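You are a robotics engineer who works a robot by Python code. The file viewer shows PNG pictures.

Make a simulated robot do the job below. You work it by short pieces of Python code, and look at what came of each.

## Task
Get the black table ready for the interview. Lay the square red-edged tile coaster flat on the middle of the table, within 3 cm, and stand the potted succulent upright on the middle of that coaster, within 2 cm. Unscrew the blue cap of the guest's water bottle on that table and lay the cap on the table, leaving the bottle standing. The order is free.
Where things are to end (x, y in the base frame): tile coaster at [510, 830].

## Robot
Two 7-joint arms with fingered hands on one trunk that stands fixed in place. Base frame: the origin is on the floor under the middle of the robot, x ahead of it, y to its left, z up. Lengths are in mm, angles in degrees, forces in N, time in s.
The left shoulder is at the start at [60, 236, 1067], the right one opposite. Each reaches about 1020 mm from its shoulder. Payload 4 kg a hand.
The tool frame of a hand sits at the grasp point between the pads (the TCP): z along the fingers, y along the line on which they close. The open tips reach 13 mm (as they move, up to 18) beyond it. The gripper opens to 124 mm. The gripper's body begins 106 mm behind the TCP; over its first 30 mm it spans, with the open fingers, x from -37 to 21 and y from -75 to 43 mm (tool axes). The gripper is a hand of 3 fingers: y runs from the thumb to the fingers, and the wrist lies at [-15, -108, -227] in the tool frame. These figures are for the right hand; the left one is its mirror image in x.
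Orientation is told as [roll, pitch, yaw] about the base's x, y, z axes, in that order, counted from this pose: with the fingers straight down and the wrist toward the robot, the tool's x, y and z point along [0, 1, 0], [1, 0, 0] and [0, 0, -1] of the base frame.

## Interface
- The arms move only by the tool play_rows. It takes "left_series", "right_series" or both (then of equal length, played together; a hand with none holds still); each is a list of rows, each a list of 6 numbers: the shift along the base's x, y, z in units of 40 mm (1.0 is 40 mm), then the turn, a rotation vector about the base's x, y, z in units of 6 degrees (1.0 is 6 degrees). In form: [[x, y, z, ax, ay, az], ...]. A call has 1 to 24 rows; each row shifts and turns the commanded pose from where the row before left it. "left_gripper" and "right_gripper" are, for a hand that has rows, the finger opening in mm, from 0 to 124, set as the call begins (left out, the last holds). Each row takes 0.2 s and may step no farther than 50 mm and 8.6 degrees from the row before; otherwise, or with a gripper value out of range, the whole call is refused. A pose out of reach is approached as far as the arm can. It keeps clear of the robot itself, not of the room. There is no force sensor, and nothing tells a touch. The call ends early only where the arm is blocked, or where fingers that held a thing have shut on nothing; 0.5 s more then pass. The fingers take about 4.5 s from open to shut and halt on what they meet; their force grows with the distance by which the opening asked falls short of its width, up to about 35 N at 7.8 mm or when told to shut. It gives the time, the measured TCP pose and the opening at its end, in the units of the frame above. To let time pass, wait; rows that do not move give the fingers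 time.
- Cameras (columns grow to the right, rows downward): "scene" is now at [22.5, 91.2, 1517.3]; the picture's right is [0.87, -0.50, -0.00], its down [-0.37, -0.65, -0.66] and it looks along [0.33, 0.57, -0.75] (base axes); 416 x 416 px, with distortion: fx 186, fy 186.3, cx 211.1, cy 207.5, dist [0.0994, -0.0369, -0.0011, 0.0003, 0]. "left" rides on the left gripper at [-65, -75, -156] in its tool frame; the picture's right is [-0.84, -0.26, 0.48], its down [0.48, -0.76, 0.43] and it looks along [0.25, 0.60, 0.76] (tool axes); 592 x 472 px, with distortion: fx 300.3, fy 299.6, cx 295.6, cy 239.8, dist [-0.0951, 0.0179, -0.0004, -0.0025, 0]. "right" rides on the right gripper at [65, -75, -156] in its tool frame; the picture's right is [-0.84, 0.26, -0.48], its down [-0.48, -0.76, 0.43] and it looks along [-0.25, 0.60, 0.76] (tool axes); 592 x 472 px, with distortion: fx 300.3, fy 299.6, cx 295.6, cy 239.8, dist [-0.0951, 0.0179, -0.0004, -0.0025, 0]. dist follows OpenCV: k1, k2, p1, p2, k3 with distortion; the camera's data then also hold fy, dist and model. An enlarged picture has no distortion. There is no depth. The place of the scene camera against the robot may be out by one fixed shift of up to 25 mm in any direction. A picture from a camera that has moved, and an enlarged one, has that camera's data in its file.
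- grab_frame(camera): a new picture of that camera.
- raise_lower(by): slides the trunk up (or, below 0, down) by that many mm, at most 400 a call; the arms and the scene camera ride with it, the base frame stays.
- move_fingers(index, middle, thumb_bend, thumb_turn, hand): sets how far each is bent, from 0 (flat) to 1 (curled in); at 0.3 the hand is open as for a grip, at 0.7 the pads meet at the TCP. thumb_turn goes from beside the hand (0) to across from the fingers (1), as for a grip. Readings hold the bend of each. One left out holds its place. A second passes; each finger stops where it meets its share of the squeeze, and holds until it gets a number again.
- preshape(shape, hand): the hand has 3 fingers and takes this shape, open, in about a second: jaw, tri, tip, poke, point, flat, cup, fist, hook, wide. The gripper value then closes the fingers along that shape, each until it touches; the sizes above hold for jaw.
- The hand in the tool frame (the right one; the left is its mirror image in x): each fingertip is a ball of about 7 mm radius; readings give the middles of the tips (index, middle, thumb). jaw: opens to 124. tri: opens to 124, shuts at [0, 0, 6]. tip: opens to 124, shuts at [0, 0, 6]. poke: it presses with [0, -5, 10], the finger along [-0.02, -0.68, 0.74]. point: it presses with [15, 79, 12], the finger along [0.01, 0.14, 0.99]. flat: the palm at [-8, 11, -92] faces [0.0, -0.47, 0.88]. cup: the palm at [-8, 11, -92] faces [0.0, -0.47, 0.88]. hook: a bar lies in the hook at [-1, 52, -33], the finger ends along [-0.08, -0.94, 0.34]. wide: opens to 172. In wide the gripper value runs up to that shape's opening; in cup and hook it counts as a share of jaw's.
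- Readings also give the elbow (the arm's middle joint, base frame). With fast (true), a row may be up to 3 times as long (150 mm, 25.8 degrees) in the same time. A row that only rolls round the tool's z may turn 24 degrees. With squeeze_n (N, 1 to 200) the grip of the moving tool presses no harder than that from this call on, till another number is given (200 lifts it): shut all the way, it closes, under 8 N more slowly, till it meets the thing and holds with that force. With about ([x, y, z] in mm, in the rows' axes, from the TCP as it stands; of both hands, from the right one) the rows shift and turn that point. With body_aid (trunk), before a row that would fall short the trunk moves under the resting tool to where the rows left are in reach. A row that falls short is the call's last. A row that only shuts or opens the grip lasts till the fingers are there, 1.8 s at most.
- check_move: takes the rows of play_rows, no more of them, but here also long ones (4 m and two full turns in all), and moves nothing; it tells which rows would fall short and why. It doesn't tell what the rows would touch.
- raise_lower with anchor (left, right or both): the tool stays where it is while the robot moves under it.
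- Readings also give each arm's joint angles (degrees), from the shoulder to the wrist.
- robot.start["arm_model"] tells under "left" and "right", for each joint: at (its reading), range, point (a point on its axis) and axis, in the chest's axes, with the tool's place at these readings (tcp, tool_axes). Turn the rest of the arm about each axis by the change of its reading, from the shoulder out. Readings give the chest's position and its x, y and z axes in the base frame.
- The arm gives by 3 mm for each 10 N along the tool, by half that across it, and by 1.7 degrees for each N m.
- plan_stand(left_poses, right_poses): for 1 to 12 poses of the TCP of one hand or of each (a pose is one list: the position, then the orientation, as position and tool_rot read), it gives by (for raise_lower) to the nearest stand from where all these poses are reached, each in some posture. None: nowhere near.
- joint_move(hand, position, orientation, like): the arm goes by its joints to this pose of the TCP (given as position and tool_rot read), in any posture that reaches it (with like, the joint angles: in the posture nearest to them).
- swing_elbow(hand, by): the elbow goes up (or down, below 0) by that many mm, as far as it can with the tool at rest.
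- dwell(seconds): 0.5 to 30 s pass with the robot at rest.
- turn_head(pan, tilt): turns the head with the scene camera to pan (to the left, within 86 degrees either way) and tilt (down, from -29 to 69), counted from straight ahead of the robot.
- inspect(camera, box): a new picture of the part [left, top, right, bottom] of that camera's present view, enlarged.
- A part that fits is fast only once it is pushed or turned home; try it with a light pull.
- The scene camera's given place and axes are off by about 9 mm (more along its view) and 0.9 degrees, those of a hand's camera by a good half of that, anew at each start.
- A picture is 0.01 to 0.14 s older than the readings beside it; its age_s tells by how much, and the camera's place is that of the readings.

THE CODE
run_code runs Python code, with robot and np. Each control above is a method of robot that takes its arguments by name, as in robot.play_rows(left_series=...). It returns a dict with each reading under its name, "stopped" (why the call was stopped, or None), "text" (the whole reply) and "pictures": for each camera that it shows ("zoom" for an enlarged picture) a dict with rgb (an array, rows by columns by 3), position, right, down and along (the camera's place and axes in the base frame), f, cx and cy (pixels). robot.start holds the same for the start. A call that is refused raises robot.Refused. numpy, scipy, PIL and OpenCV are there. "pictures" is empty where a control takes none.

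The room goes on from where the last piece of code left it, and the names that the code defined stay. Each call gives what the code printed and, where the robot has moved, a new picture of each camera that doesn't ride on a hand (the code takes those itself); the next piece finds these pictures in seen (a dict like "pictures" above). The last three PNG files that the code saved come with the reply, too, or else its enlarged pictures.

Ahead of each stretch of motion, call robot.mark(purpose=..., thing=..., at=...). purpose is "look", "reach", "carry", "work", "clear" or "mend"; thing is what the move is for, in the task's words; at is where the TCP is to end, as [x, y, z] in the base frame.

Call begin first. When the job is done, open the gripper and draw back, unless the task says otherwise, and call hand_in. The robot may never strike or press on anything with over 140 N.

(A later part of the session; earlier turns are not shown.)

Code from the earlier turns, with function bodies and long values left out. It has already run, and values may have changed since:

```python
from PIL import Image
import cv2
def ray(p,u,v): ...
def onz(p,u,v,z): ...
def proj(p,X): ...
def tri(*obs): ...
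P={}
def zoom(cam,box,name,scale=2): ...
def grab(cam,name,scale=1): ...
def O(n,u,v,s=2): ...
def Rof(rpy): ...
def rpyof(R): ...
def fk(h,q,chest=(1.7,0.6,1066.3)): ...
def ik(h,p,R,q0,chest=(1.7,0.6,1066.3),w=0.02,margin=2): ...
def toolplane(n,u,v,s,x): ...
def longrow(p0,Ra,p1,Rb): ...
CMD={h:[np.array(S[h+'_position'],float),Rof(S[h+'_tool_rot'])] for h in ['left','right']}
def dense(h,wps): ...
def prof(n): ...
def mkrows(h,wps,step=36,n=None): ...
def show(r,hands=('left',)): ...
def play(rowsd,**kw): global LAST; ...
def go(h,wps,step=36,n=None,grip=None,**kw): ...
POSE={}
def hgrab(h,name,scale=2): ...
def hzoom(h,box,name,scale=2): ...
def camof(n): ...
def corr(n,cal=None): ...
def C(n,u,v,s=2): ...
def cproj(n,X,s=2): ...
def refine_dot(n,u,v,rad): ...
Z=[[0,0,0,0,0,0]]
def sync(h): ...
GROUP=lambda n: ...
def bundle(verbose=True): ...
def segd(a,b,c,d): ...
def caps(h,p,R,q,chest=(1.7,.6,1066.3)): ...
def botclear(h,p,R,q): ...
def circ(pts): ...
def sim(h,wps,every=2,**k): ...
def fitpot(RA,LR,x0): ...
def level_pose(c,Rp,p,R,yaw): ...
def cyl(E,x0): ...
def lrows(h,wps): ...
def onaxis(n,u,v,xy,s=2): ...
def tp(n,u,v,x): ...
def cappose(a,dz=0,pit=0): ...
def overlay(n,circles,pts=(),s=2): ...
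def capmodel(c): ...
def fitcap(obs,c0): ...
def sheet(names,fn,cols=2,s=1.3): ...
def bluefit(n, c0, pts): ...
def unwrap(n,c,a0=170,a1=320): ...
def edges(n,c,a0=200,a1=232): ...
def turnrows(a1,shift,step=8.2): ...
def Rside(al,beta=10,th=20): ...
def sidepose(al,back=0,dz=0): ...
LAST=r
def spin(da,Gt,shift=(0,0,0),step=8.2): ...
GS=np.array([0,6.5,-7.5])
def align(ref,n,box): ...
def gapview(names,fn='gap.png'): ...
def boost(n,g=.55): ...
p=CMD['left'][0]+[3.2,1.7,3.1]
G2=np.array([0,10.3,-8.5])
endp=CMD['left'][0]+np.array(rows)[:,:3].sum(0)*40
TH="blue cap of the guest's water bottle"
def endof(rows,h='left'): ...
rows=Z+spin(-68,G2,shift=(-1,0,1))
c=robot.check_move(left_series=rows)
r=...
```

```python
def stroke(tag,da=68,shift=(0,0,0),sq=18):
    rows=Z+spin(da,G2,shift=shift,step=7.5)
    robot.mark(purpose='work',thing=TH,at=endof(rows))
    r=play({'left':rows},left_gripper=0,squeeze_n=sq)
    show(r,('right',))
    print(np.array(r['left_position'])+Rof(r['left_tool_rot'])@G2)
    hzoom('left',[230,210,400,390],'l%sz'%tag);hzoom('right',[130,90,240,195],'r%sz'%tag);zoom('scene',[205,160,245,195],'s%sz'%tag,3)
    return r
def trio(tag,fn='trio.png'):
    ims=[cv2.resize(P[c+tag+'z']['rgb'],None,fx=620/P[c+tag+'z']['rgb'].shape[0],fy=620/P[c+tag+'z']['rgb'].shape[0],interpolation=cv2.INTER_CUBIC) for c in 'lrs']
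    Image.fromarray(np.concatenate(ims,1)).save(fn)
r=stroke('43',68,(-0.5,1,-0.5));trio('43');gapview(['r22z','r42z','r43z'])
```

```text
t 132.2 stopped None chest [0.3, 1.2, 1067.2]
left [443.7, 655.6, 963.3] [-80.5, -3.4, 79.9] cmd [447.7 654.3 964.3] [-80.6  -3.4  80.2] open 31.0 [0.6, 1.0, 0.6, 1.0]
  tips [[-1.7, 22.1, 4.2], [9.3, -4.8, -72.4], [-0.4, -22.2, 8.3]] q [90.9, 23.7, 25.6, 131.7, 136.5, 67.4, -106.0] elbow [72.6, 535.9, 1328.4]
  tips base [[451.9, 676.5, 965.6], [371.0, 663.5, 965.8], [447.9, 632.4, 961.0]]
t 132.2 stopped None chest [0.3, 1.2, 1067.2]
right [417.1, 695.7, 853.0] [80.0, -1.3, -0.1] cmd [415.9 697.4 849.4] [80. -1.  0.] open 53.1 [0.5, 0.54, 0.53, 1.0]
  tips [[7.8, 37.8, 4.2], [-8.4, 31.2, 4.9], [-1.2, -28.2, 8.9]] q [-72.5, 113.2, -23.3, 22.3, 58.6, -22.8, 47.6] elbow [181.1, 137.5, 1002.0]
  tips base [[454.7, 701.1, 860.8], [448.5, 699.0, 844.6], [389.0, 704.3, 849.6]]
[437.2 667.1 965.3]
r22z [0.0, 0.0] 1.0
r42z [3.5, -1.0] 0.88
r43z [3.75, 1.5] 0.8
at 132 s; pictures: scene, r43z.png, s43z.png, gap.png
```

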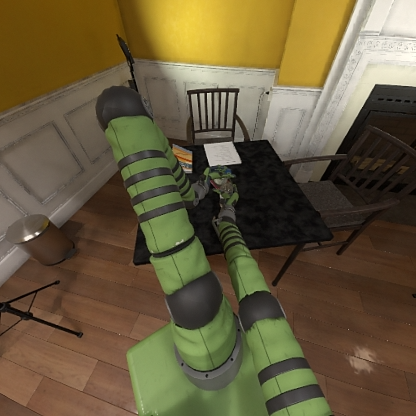

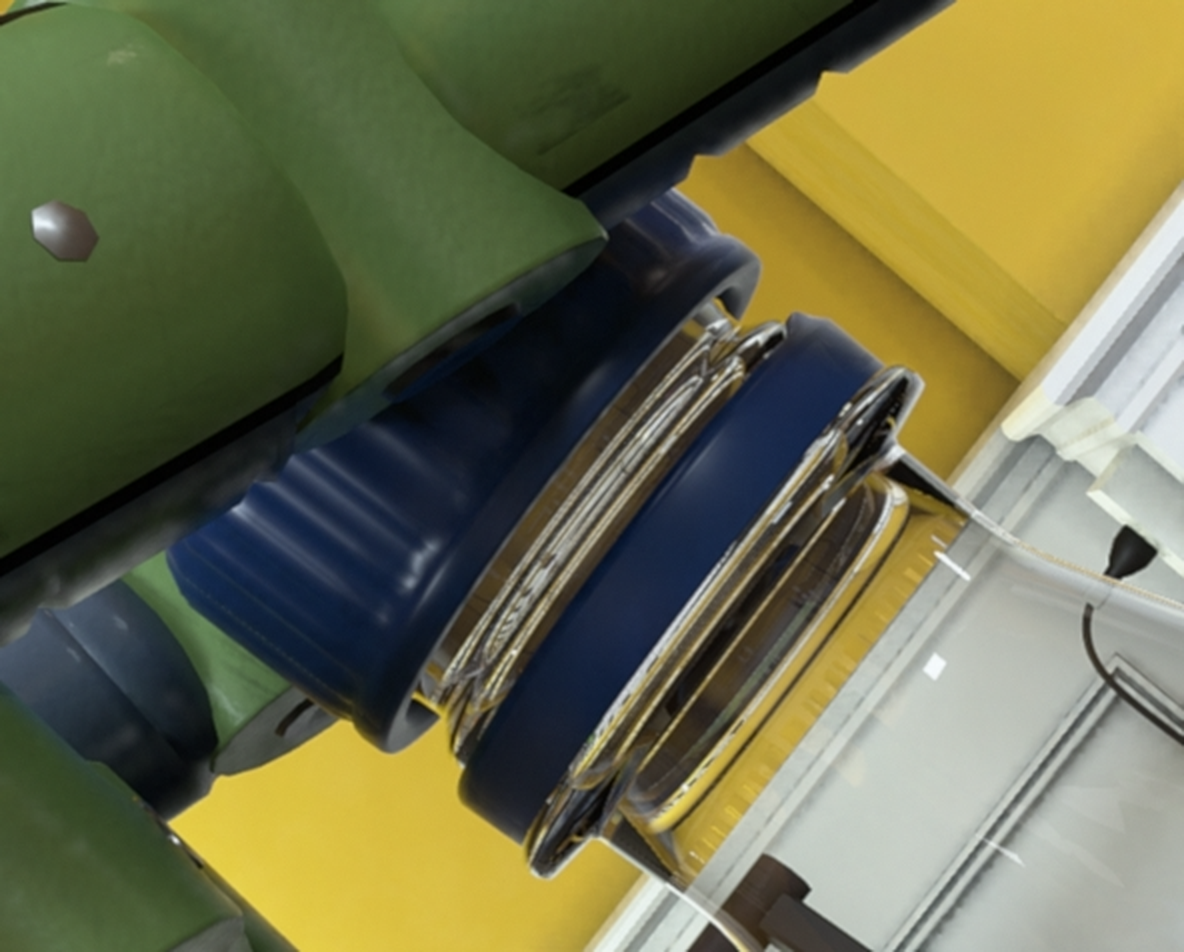

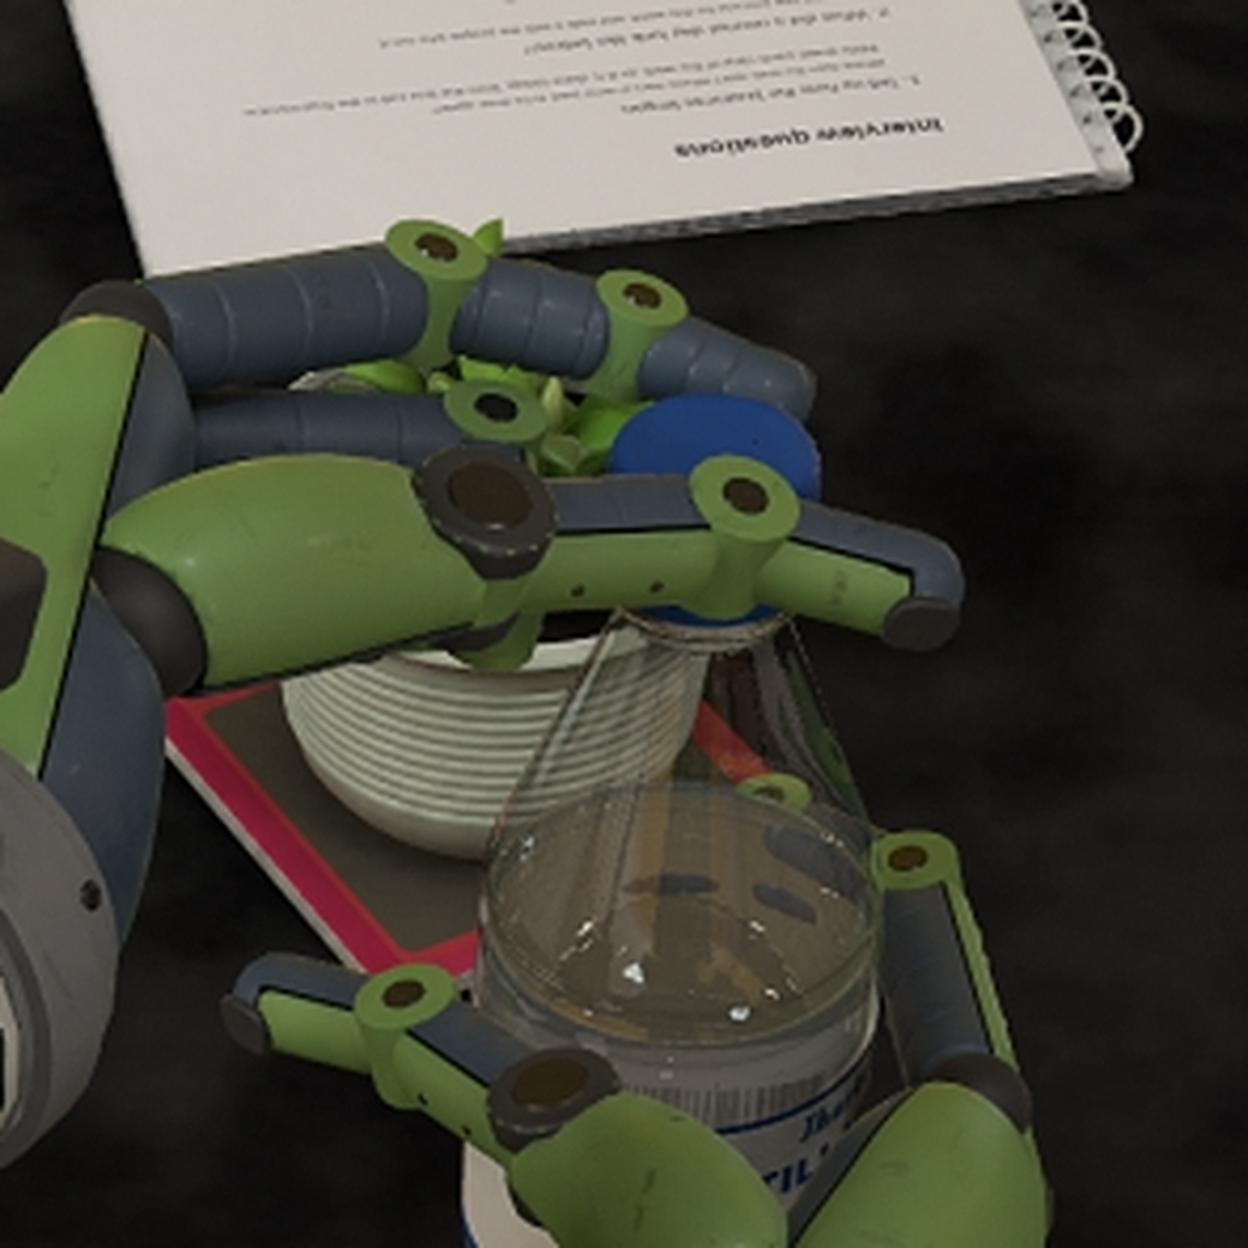

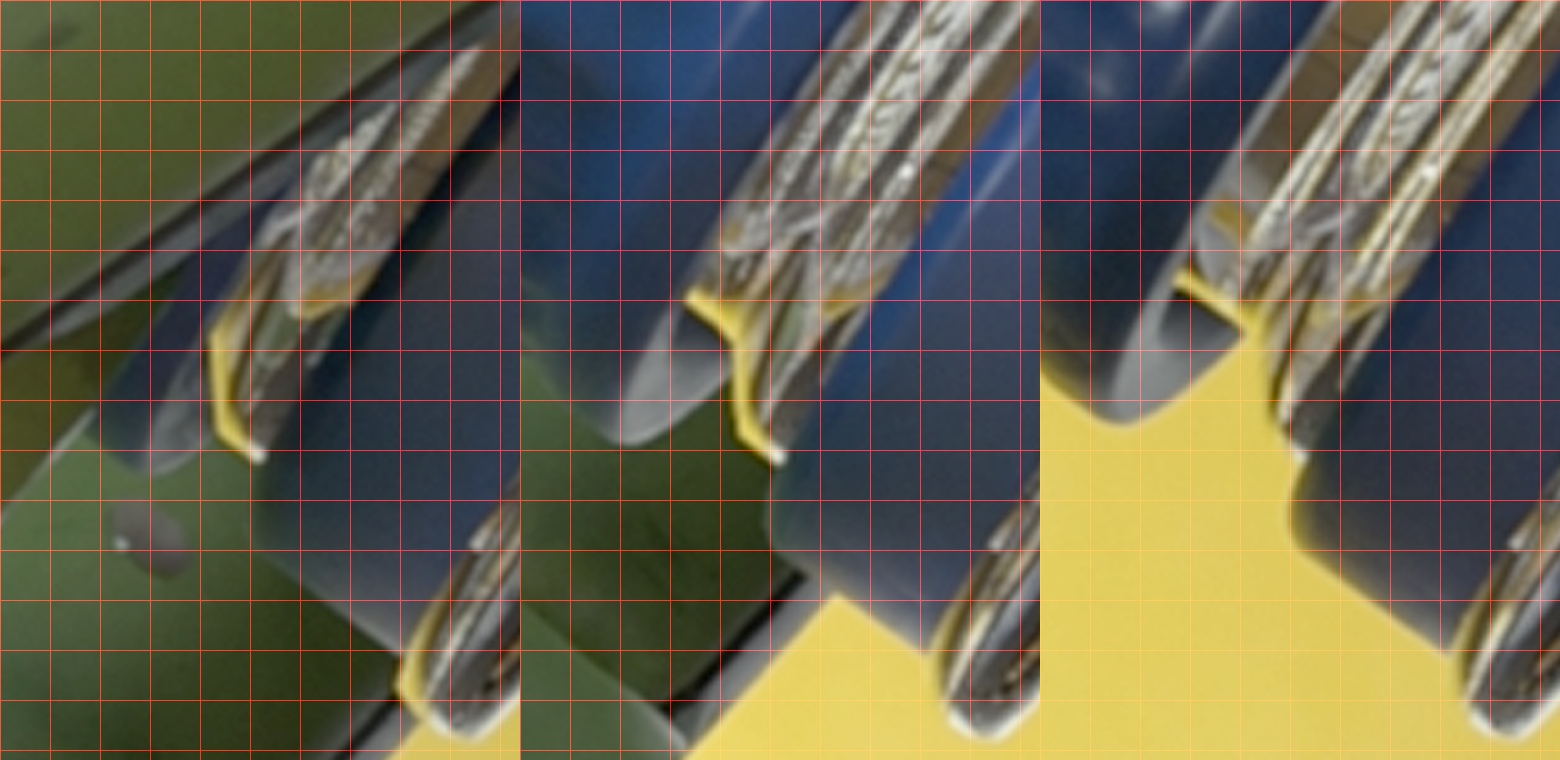

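```python
def qzoom(cam,box,name):
    P[name]=robot.inspect(camera=cam,box=box)['pictures']['zoom']
    if cam!='scene': POSE[name]=(cam,np.array(LAST[cam+'_position']),Rof(LAST[cam+'_tool_rot']),np.array(LAST[cam+'_fingertips']))
def pics(tag):
    qzoom('left',[230,210,400,390],'l%sz'%tag);qzoom('right',[130,90,240,195],'r%sz'%tag);qzoom('scene',[205,160,245,195],'s%sz'%tag)
def stroke(tag,da=68,shift=(0,0,0),sq=18):
    rows=Z+spin(da,G2,shift=shift,step=7.5)
    robot.mark(purpose='work',thing=TH,at=endof(rows))
    r=play({'left':rows},left_gripper=0,squeeze_n=sq)
    print('R',r['right_position'],r['right_tool_rot'],'G2',np.array(r['left_position'])+Rof(r['left_tool_rot'])@G2)
    pics(tag);return r
def back(tag,da=-68,shift=(0,0,0)):
    rows=Z+spin(da,G2,shift=shift)
    robot.mark(purpose='reach',thing=TH,at=endof(rows))
    r=play({'left':rows},left_gripper=58)
    print('R',r['right_position'],r['right_tool_rot'],'G2',np.array(r['left_position'])+Rof(r['left_tool_rot'])@G2)
    pics(tag);return r
r=back('44',-68,(0,-1,0.3));trio('44','t44.png')
g=np.array(r['left_position'])+Rof(r['left_tool_rot'])@G2
if not r['stopped'] and np.linalg.norm(g-[438.5,665.5,965])<3:
    r=stroke('45',68,(0,0.5,0.2));trio('45','t45.png');gapview(['r43z','r44z','r45z'])
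```

```text
t 136.2 stopped None chest [0.4, 2.7, 1064.8]
left [431.5, 655.7, 963.5] [-80.3, -3.2, 12.2] cmd [433.  654.4 964.6] [-80.6  -3.4  12.2] open 57.8 [0.51, 0.94, 0.52, 1.0]
  tips [[-0.2, 36.1, 5.2], [9.3, -6.3, -59.8], [0.1, -36.9, 7.1]] q [82.1, 43.4, 19.7, 75.2, 55.3, 88.4, -51.7] elbow [114.1, 603.0, 1210.6]
  tips base [[467.9, 658.3, 964.8], [412.5, 713.5, 964.1], [397.0, 641.1, 960.1]]
R [417.3, 695.5, 853.0] [80.1, -1.4, -0.2] G2 [439.7 666.  965.5]
t 140.5 stopped None chest [-0.5, 2.2, 1065.2]
left [445.3, 654.6, 963.4] [-80.3, -3.4, 79.9] cmd [447.7 653.8 964.8] [-80.6  -3.4  80.2] open 31.2 [0.59, 0.99, 0.6, 1.0]
  tips [[1.0, 23.0, 5.6], [8.8, -4.1, -70.0], [-0.7, -19.2, 8.9]] q [92.7, 24.0, 27.7, 131.8, 136.6, 66.8, -106.9] elbow [69.2, 538.0, 1324.9]
  tips base [[454.6, 676.4, 962.8], [375.2, 662.7, 966.3], [450.7, 634.2, 961.5]]
R [417.4, 695.7, 853.1] [79.9, -1.3, 0.1] G2 [438.8 666.1 965.4]
r43z [3.75, 1.5] 0.8
r44z [5.0, 0.0] 0.89
r45z [4.75, 0.5] 0.81
at 140 s; pictures: scene, gap.png
```

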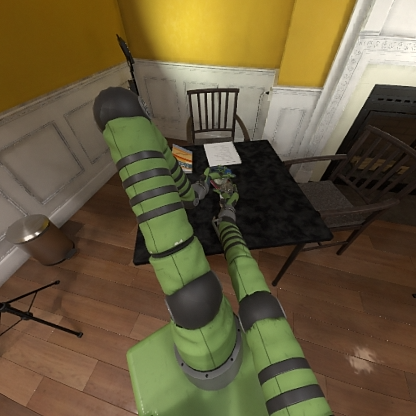

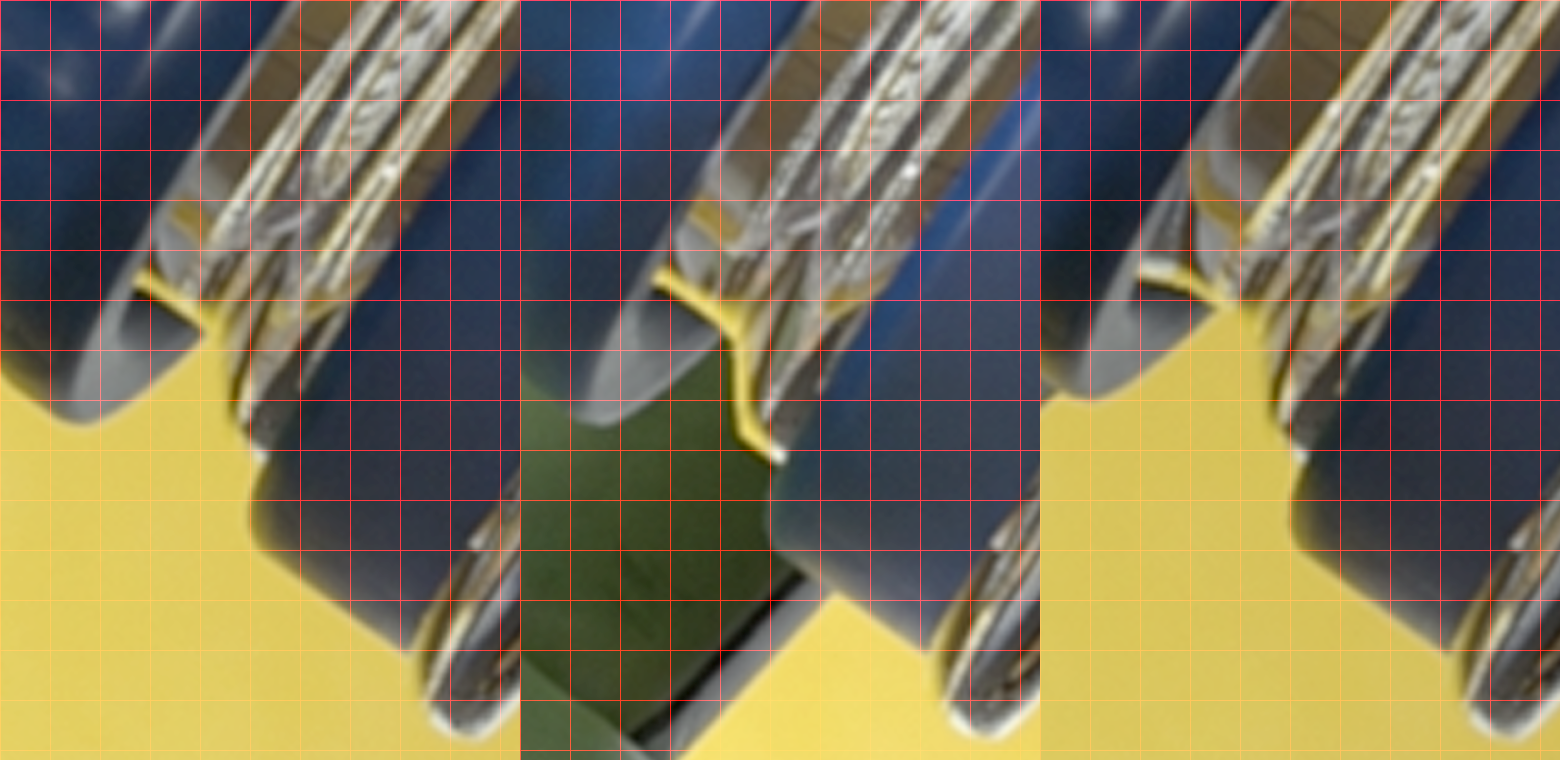

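```python
def gapview(names,fn='gap.png'):
    out=[]
    for n in names:
        d,m=align('r22z',n,(500,760,700,880));print(n,d.round(2).tolist(),round(m,2))
        M=np.array([[1/5,0,135+d[0]],[0,1/5,270+d[1]]]);im=cv2.warpAffine(P[n]['rgb'],M,(550,760),flags=cv2.INTER_CUBIC|cv2.WARP_INVERSE_MAP)
        im=(255*(im/255.)**.7).astype(np.uint8);im[::50,:,0]=255;im[:,::50,0]=255;out.append(im)
    Image.fromarray(np.concatenate(out,1)).save(fn)
def trio(tag,fn='trio.png'):
    ims=[cv2.resize(P[c+tag+'z']['rgb'],None,fx=472/P[c+tag+'z']['rgb'].shape[0],fy=472/P[c+tag+'z']['rgb'].shape[0],interpolation=cv2.INTER_CUBIC) for c in 'lrs']
    Image.fromarray(np.concatenate(ims,1)).save(fn)
r=back('46',-68,(0,-0.5,1.0));trio('46','t46.png')
g=np.array(r['left_position'])+Rof(r['left_tool_rot'])@G2
if not r['stopped'] and np.linalg.norm(g-[438.5,665.5,966])<3:
    r=stroke('47',68,(0,0.5,2.0));trio('47','t47.png');gapview(['r45z','r46z','r47z'])
```

```text
t 144.4 stopped None chest [0.1, 2.7, 1066.4]
left [429.6, 654.8, 963.7] [-80.5, -3.0, 12.1] cmd [433.  654.4 965.8] [-80.6  -3.4  12.2] open 57.7 [0.51, 0.94, 0.51, 1.0]
  tips [[1.4, 36.8, 4.4], [9.5, -8.1, -59.6], [-0.5, -38.2, 7.4]] q [83.2, 43.7, 21.4, 75.2, 54.3, 87.8, -51.1] elbow [109.9, 604.8, 1208.8]
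  tips base [[466.5, 658.5, 963.5], [409.0, 712.1, 963.7], [393.9, 639.6, 961.0]]
R [417.4, 695.6, 852.8] [80.1, -1.5, -0.3] G2 [437.8 665.1 965.6]
t 148.9 stopped None chest [-0.1, 2.4, 1065.9]
left [443.1, 654.7, 965.0] [-80.1, -3.2, 80.1] cmd [447.7 653.8 967.8] [-80.6  -3.4  80.2] open 30.4 [0.59, 0.99, 0.61, 1.0]
  tips [[-1.0, 25.0, 5.2], [8.7, -3.7, -68.6], [-0.5, -18.3, 8.4]] q [94.5, 23.8, 29.8, 132.2, 137.1, 65.9, -107.3] elbow [62.5, 535.8, 1327.8]
  tips base [[452.6, 678.4, 966.5], [374.4, 662.8, 968.0], [448.2, 635.3, 963.0]]
R [417.2, 696.0, 852.9] [79.9, -1.3, 0.0] G2 [436.6 666.2 967. ]
r45z [4.75, 0.5] 0.81
r46z [4.75, -2.25] 0.87
r47z [2.5, 0.75] 0.8
at 149 s; pictures: scene, t46.png, t47.png, gap.png
```

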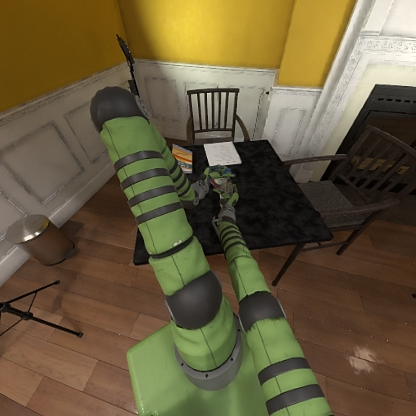

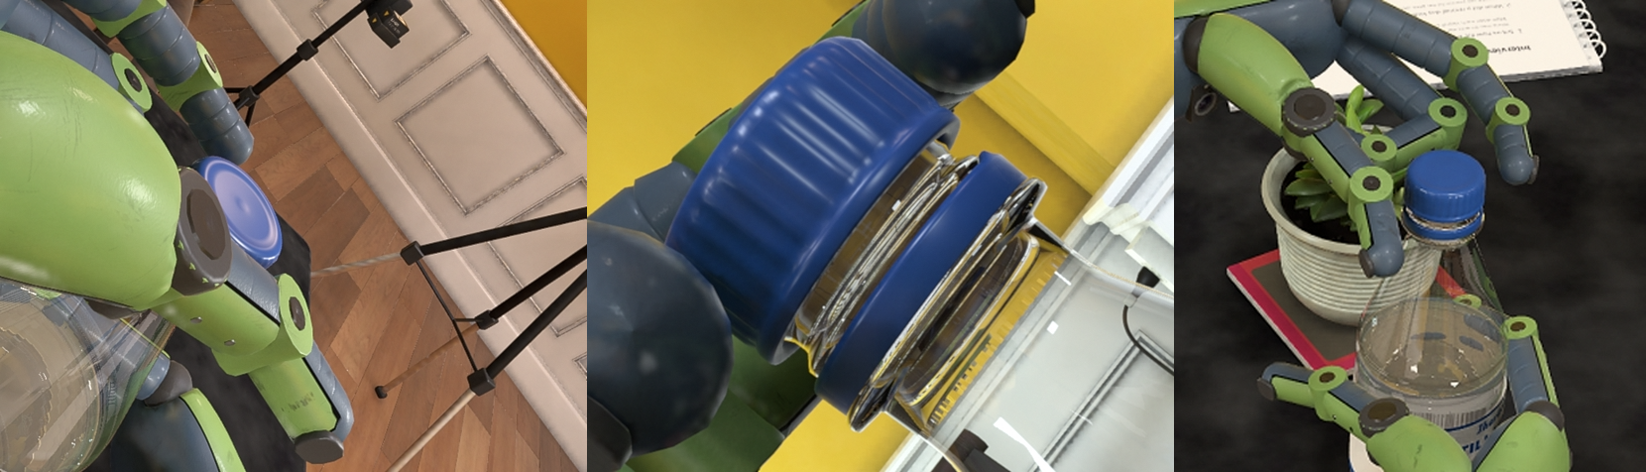

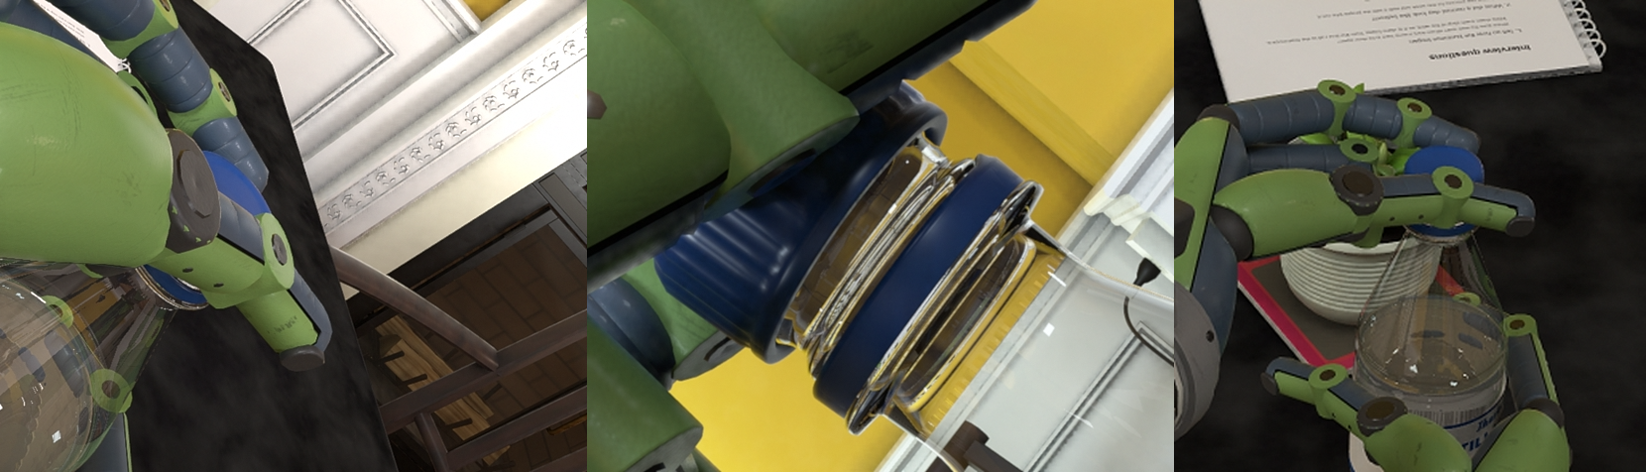

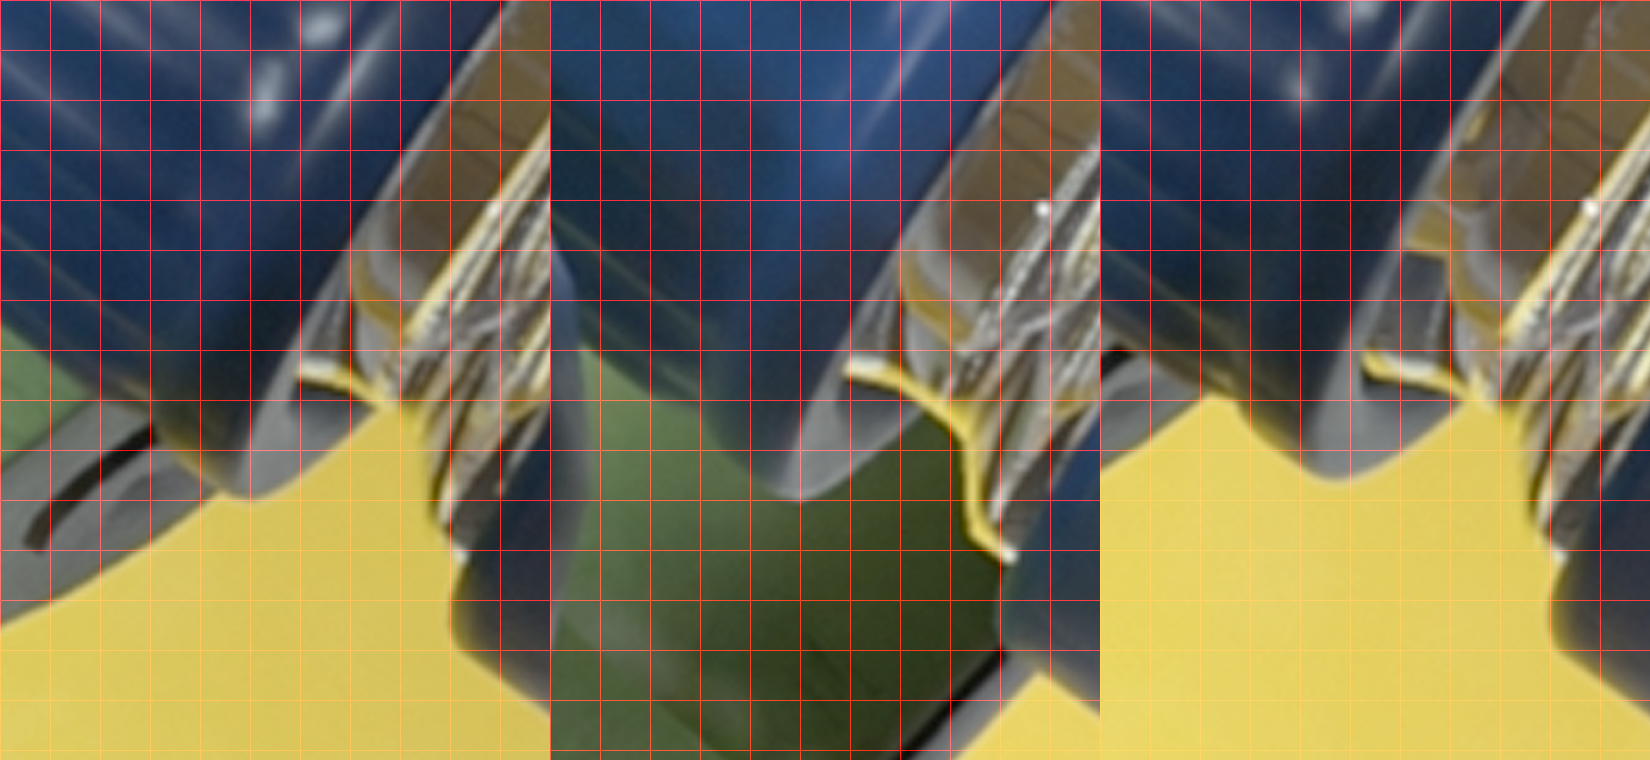

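```python
ims=[cv2.resize((255*(P[n]['rgb'][20:460,30:480]/255.)**.65).astype(np.uint8),None,fx=2,fy=2,interpolation=cv2.INTER_CUBIC) for n in ('r45z','r47z')]
Image.fromarray(np.concatenate(ims,1)).save('cmp.png')
ims=[cv2.resize((255*(P[n]['rgb'][100:340,120:360]/255.)**.75).astype(np.uint8),None,fx=3.5,fy=3.5,interpolation=cv2.INTER_CUBIC) for n in ('l45z','l47z')]
Image.fromarray(np.concatenate(ims,1)).save('cmp2.png')
ims=[cv2.resize((255*(P[n]['rgb'][60:240,130:340]/255.)**.75).astype(np.uint8),None,fx=4,fy=4,interpolation=cv2.INTER_CUBIC) for n in ('s45z','s47z')]
Image.fromarray(np.concatenate(ims,1)).save('cmp3.png')
```

```text
at 149 s; pictures: cmp.png, cmp2.png, cmp3.png
```

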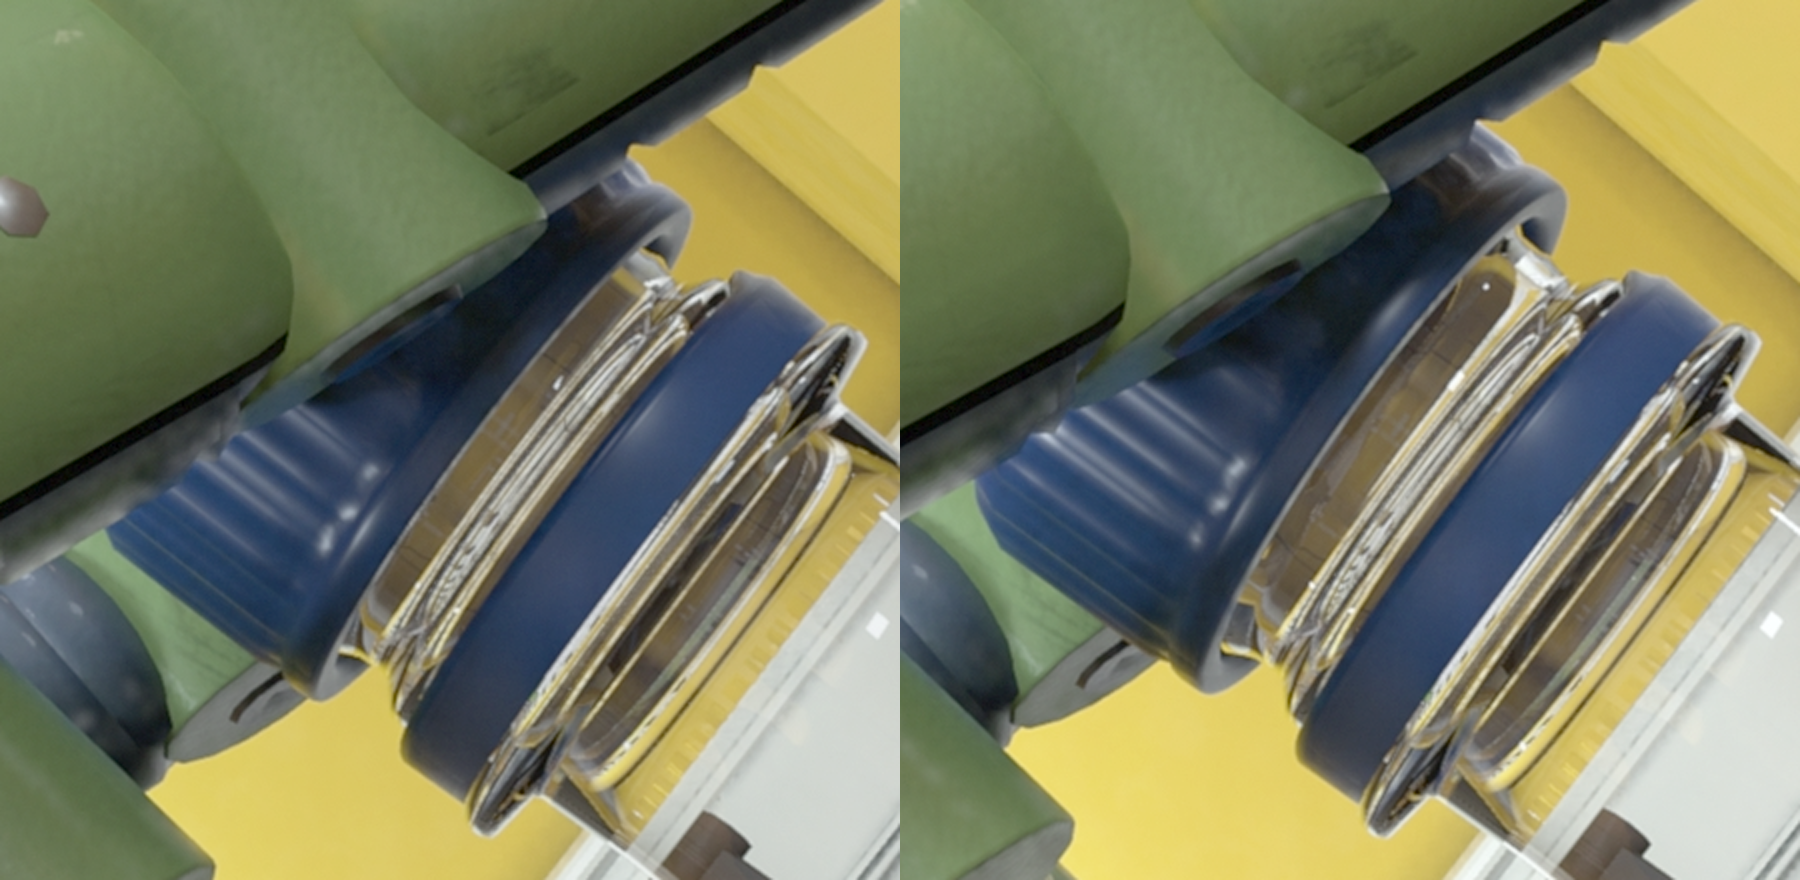

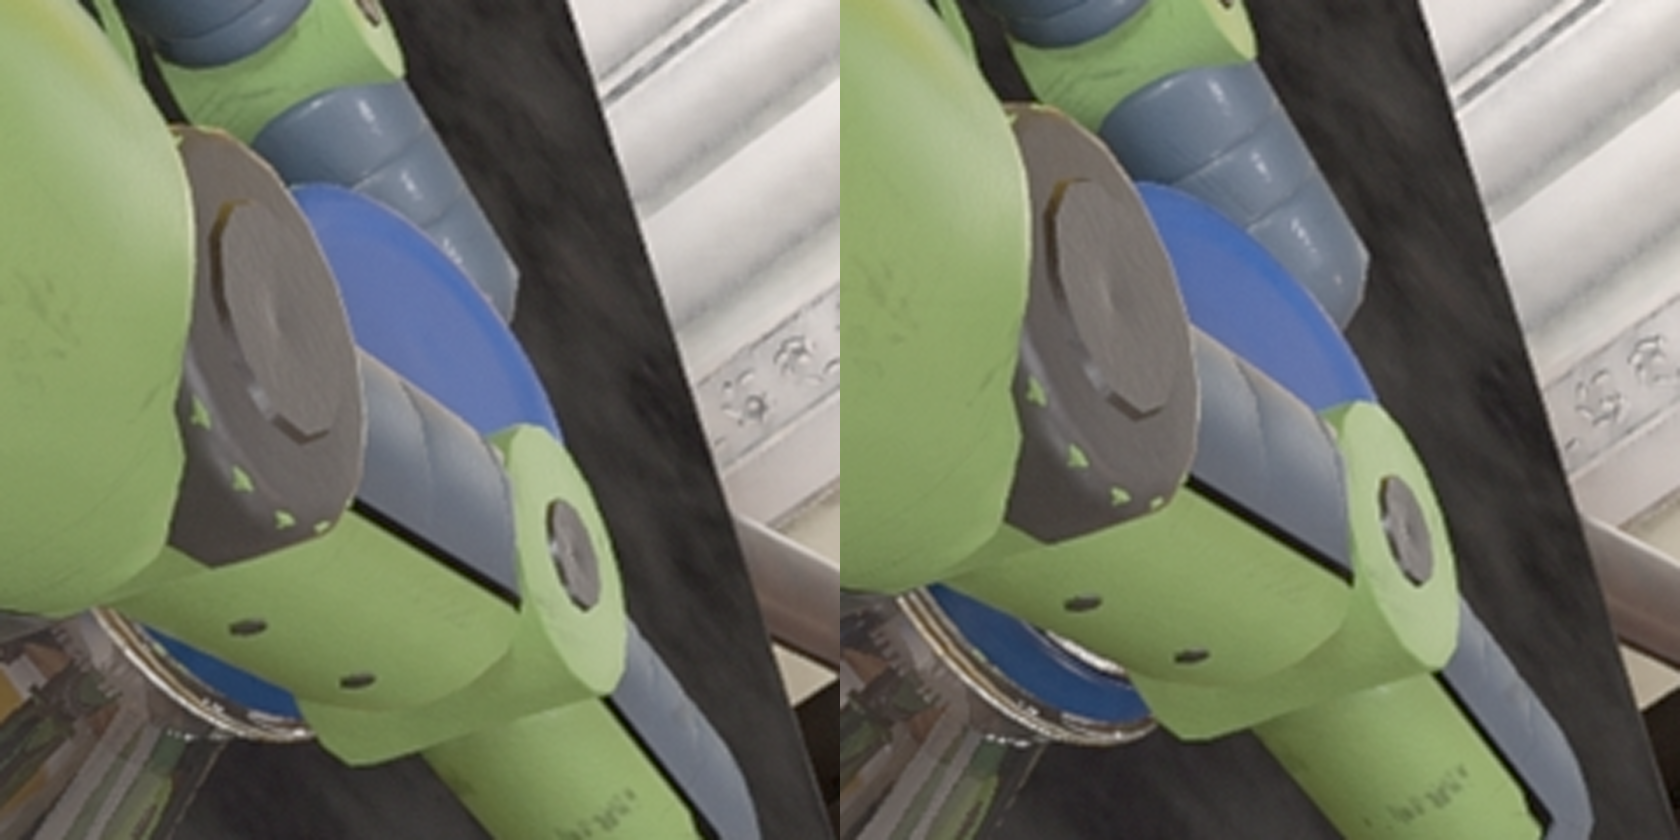

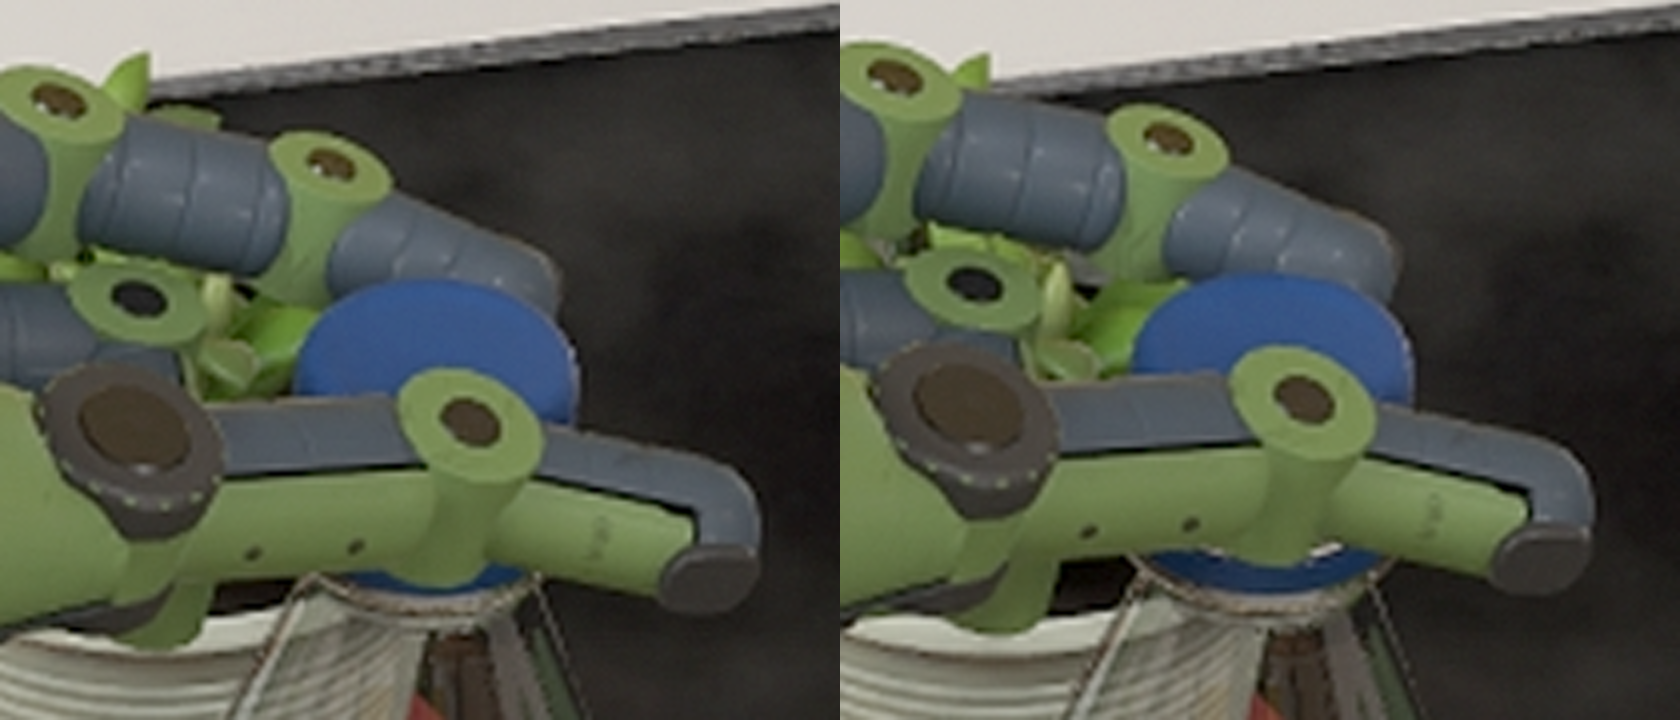

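```python
rows=[[0.3/40,0,1.5/40,0,0,0],[0.3/40,0,2/40,0,0,0],[0.2/40,0,1.5/40,0,0,0]]
robot.mark(purpose='work',thing=TH,at=endof(rows))
r=play({'left':rows});print('R',r['right_position'],r['right_tool_rot'])
pics('48');trio('48','t48.png')
ims=[cv2.resize((255*(P[n]['rgb'][20:460,30:480]/255.)**.65).astype(np.uint8),None,fx=2,fy=2,interpolation=cv2.INTER_CUBIC) for n in ('r47z','r48z')]
Image.fromarray(np.concatenate(ims,1)).save('cmp.png')
```

```text
t 150.0 stopped None chest [0.0, 2.5, 1065.9]
left [445.3, 654.2, 970.4] [-80.2, -3.1, 80.2] cmd [448.5 653.8 972.8] [-80.6  -3.4  80.2] open 29.9 [0.59, 0.99, 0.61, 1.0]
  tips [[-0.5, 23.5, 4.8], [8.5, -3.9, -69.9], [-0.5, -18.3, 8.4]] q [94.3, 23.0, 29.9, 132.2, 137.2, 65.6, -106.6] elbow [65.0, 532.9, 1333.7]
  tips base [[454.0, 676.5, 971.3], [375.3, 662.1, 973.7], [450.4, 634.8, 968.5]]
R [417.5, 695.8, 852.9] [79.9, -1.3, 0.0]
at 150 s; pictures: scene, t48.png, cmp.png
```

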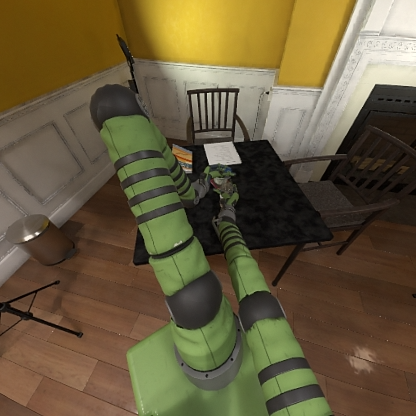

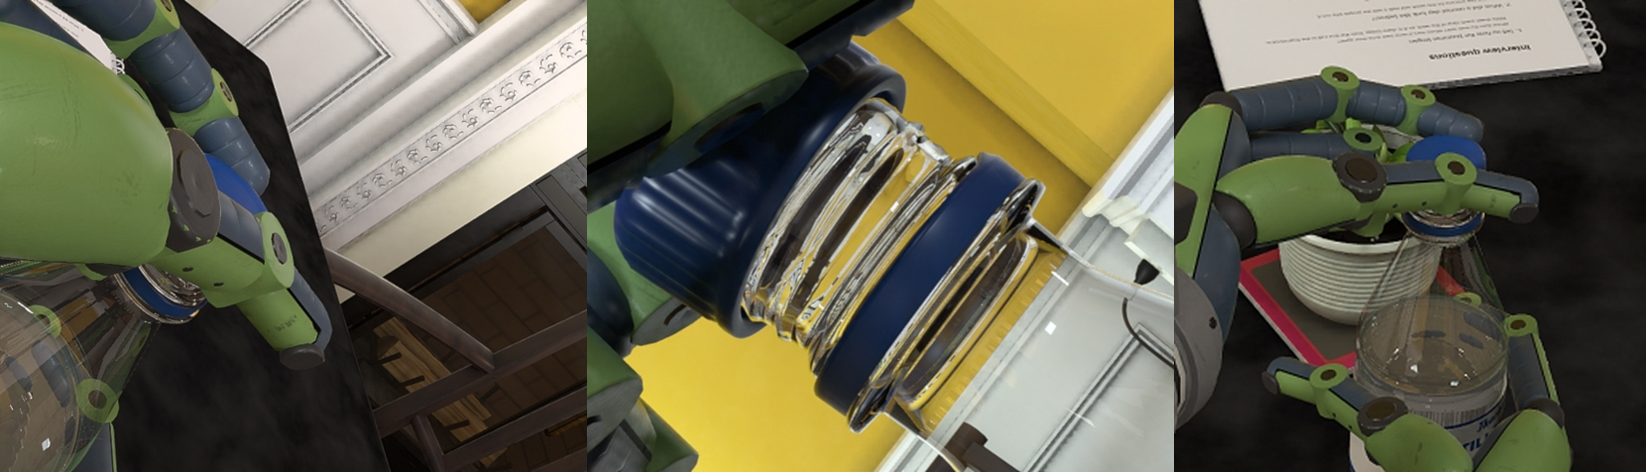

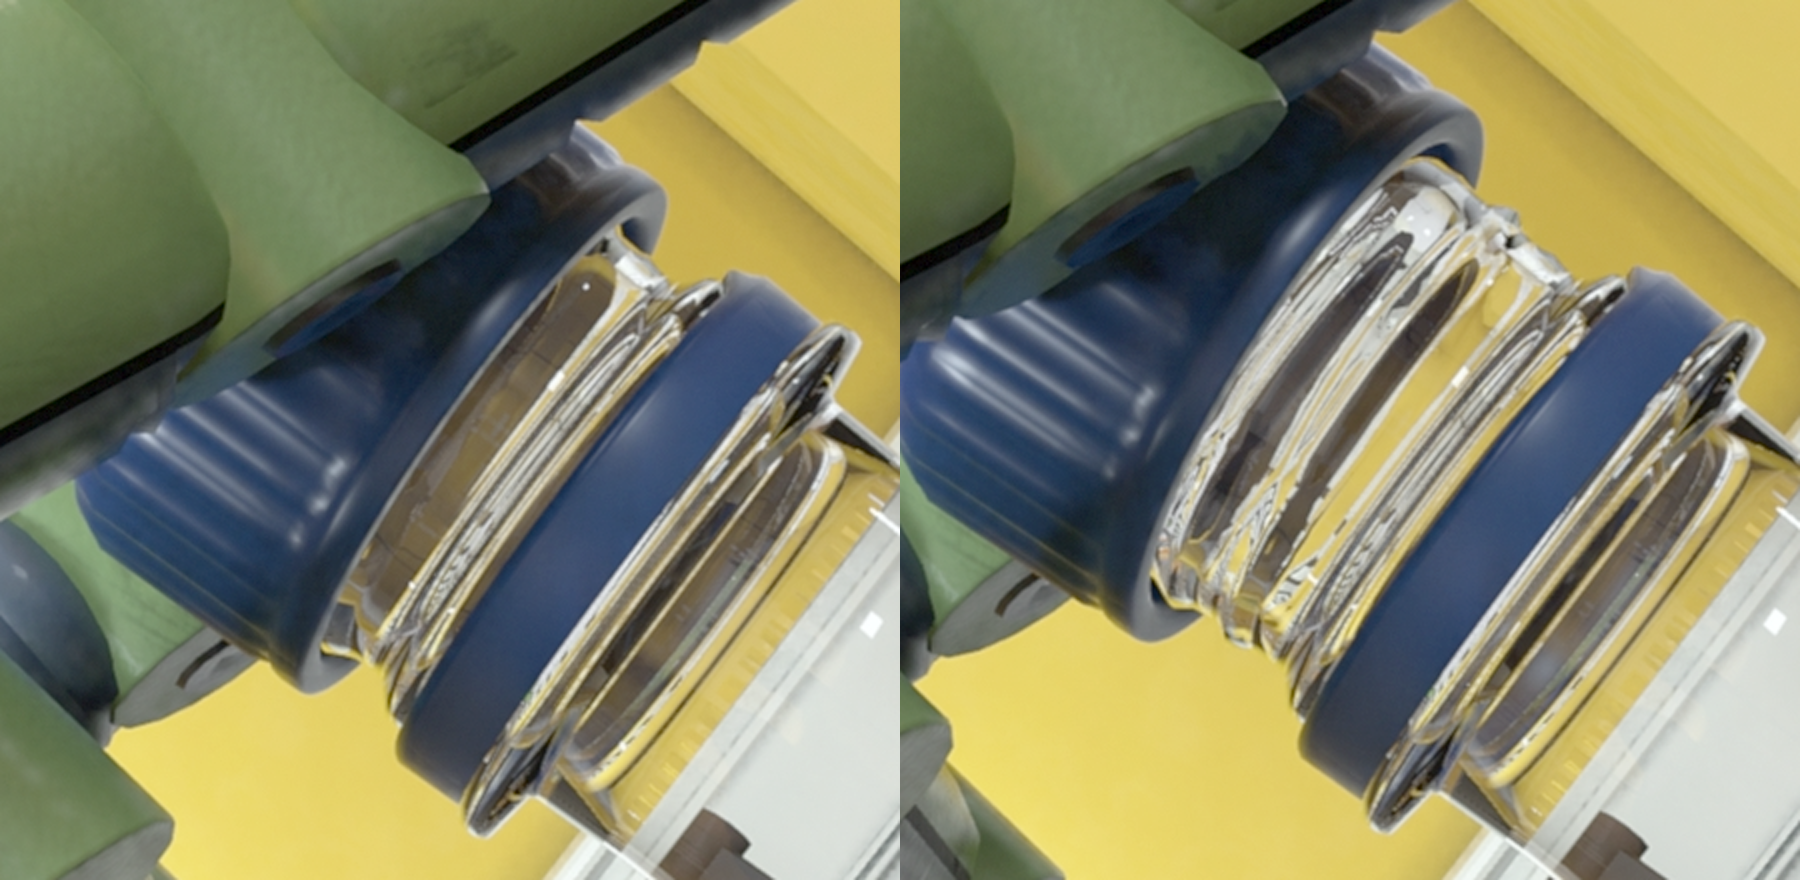

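```python
hzoom('right',[115,80,225,185],'r49z');hzoom('left',[250,235,350,335],'l49z')
for n in('r49z','l49z'):
    Image.fromarray(cv2.resize((255*(P[n]['rgb']/255.)**.55).astype(np.uint8),None,fx=2,fy=2,interpolation=cv2.INTER_CUBIC)).save(n+'.png')
zoom('scene',[212,160,242,185],'s49z',3)
```

```text
at 150 s; pictures: r49z.png, l49z.png, s49z.png
```

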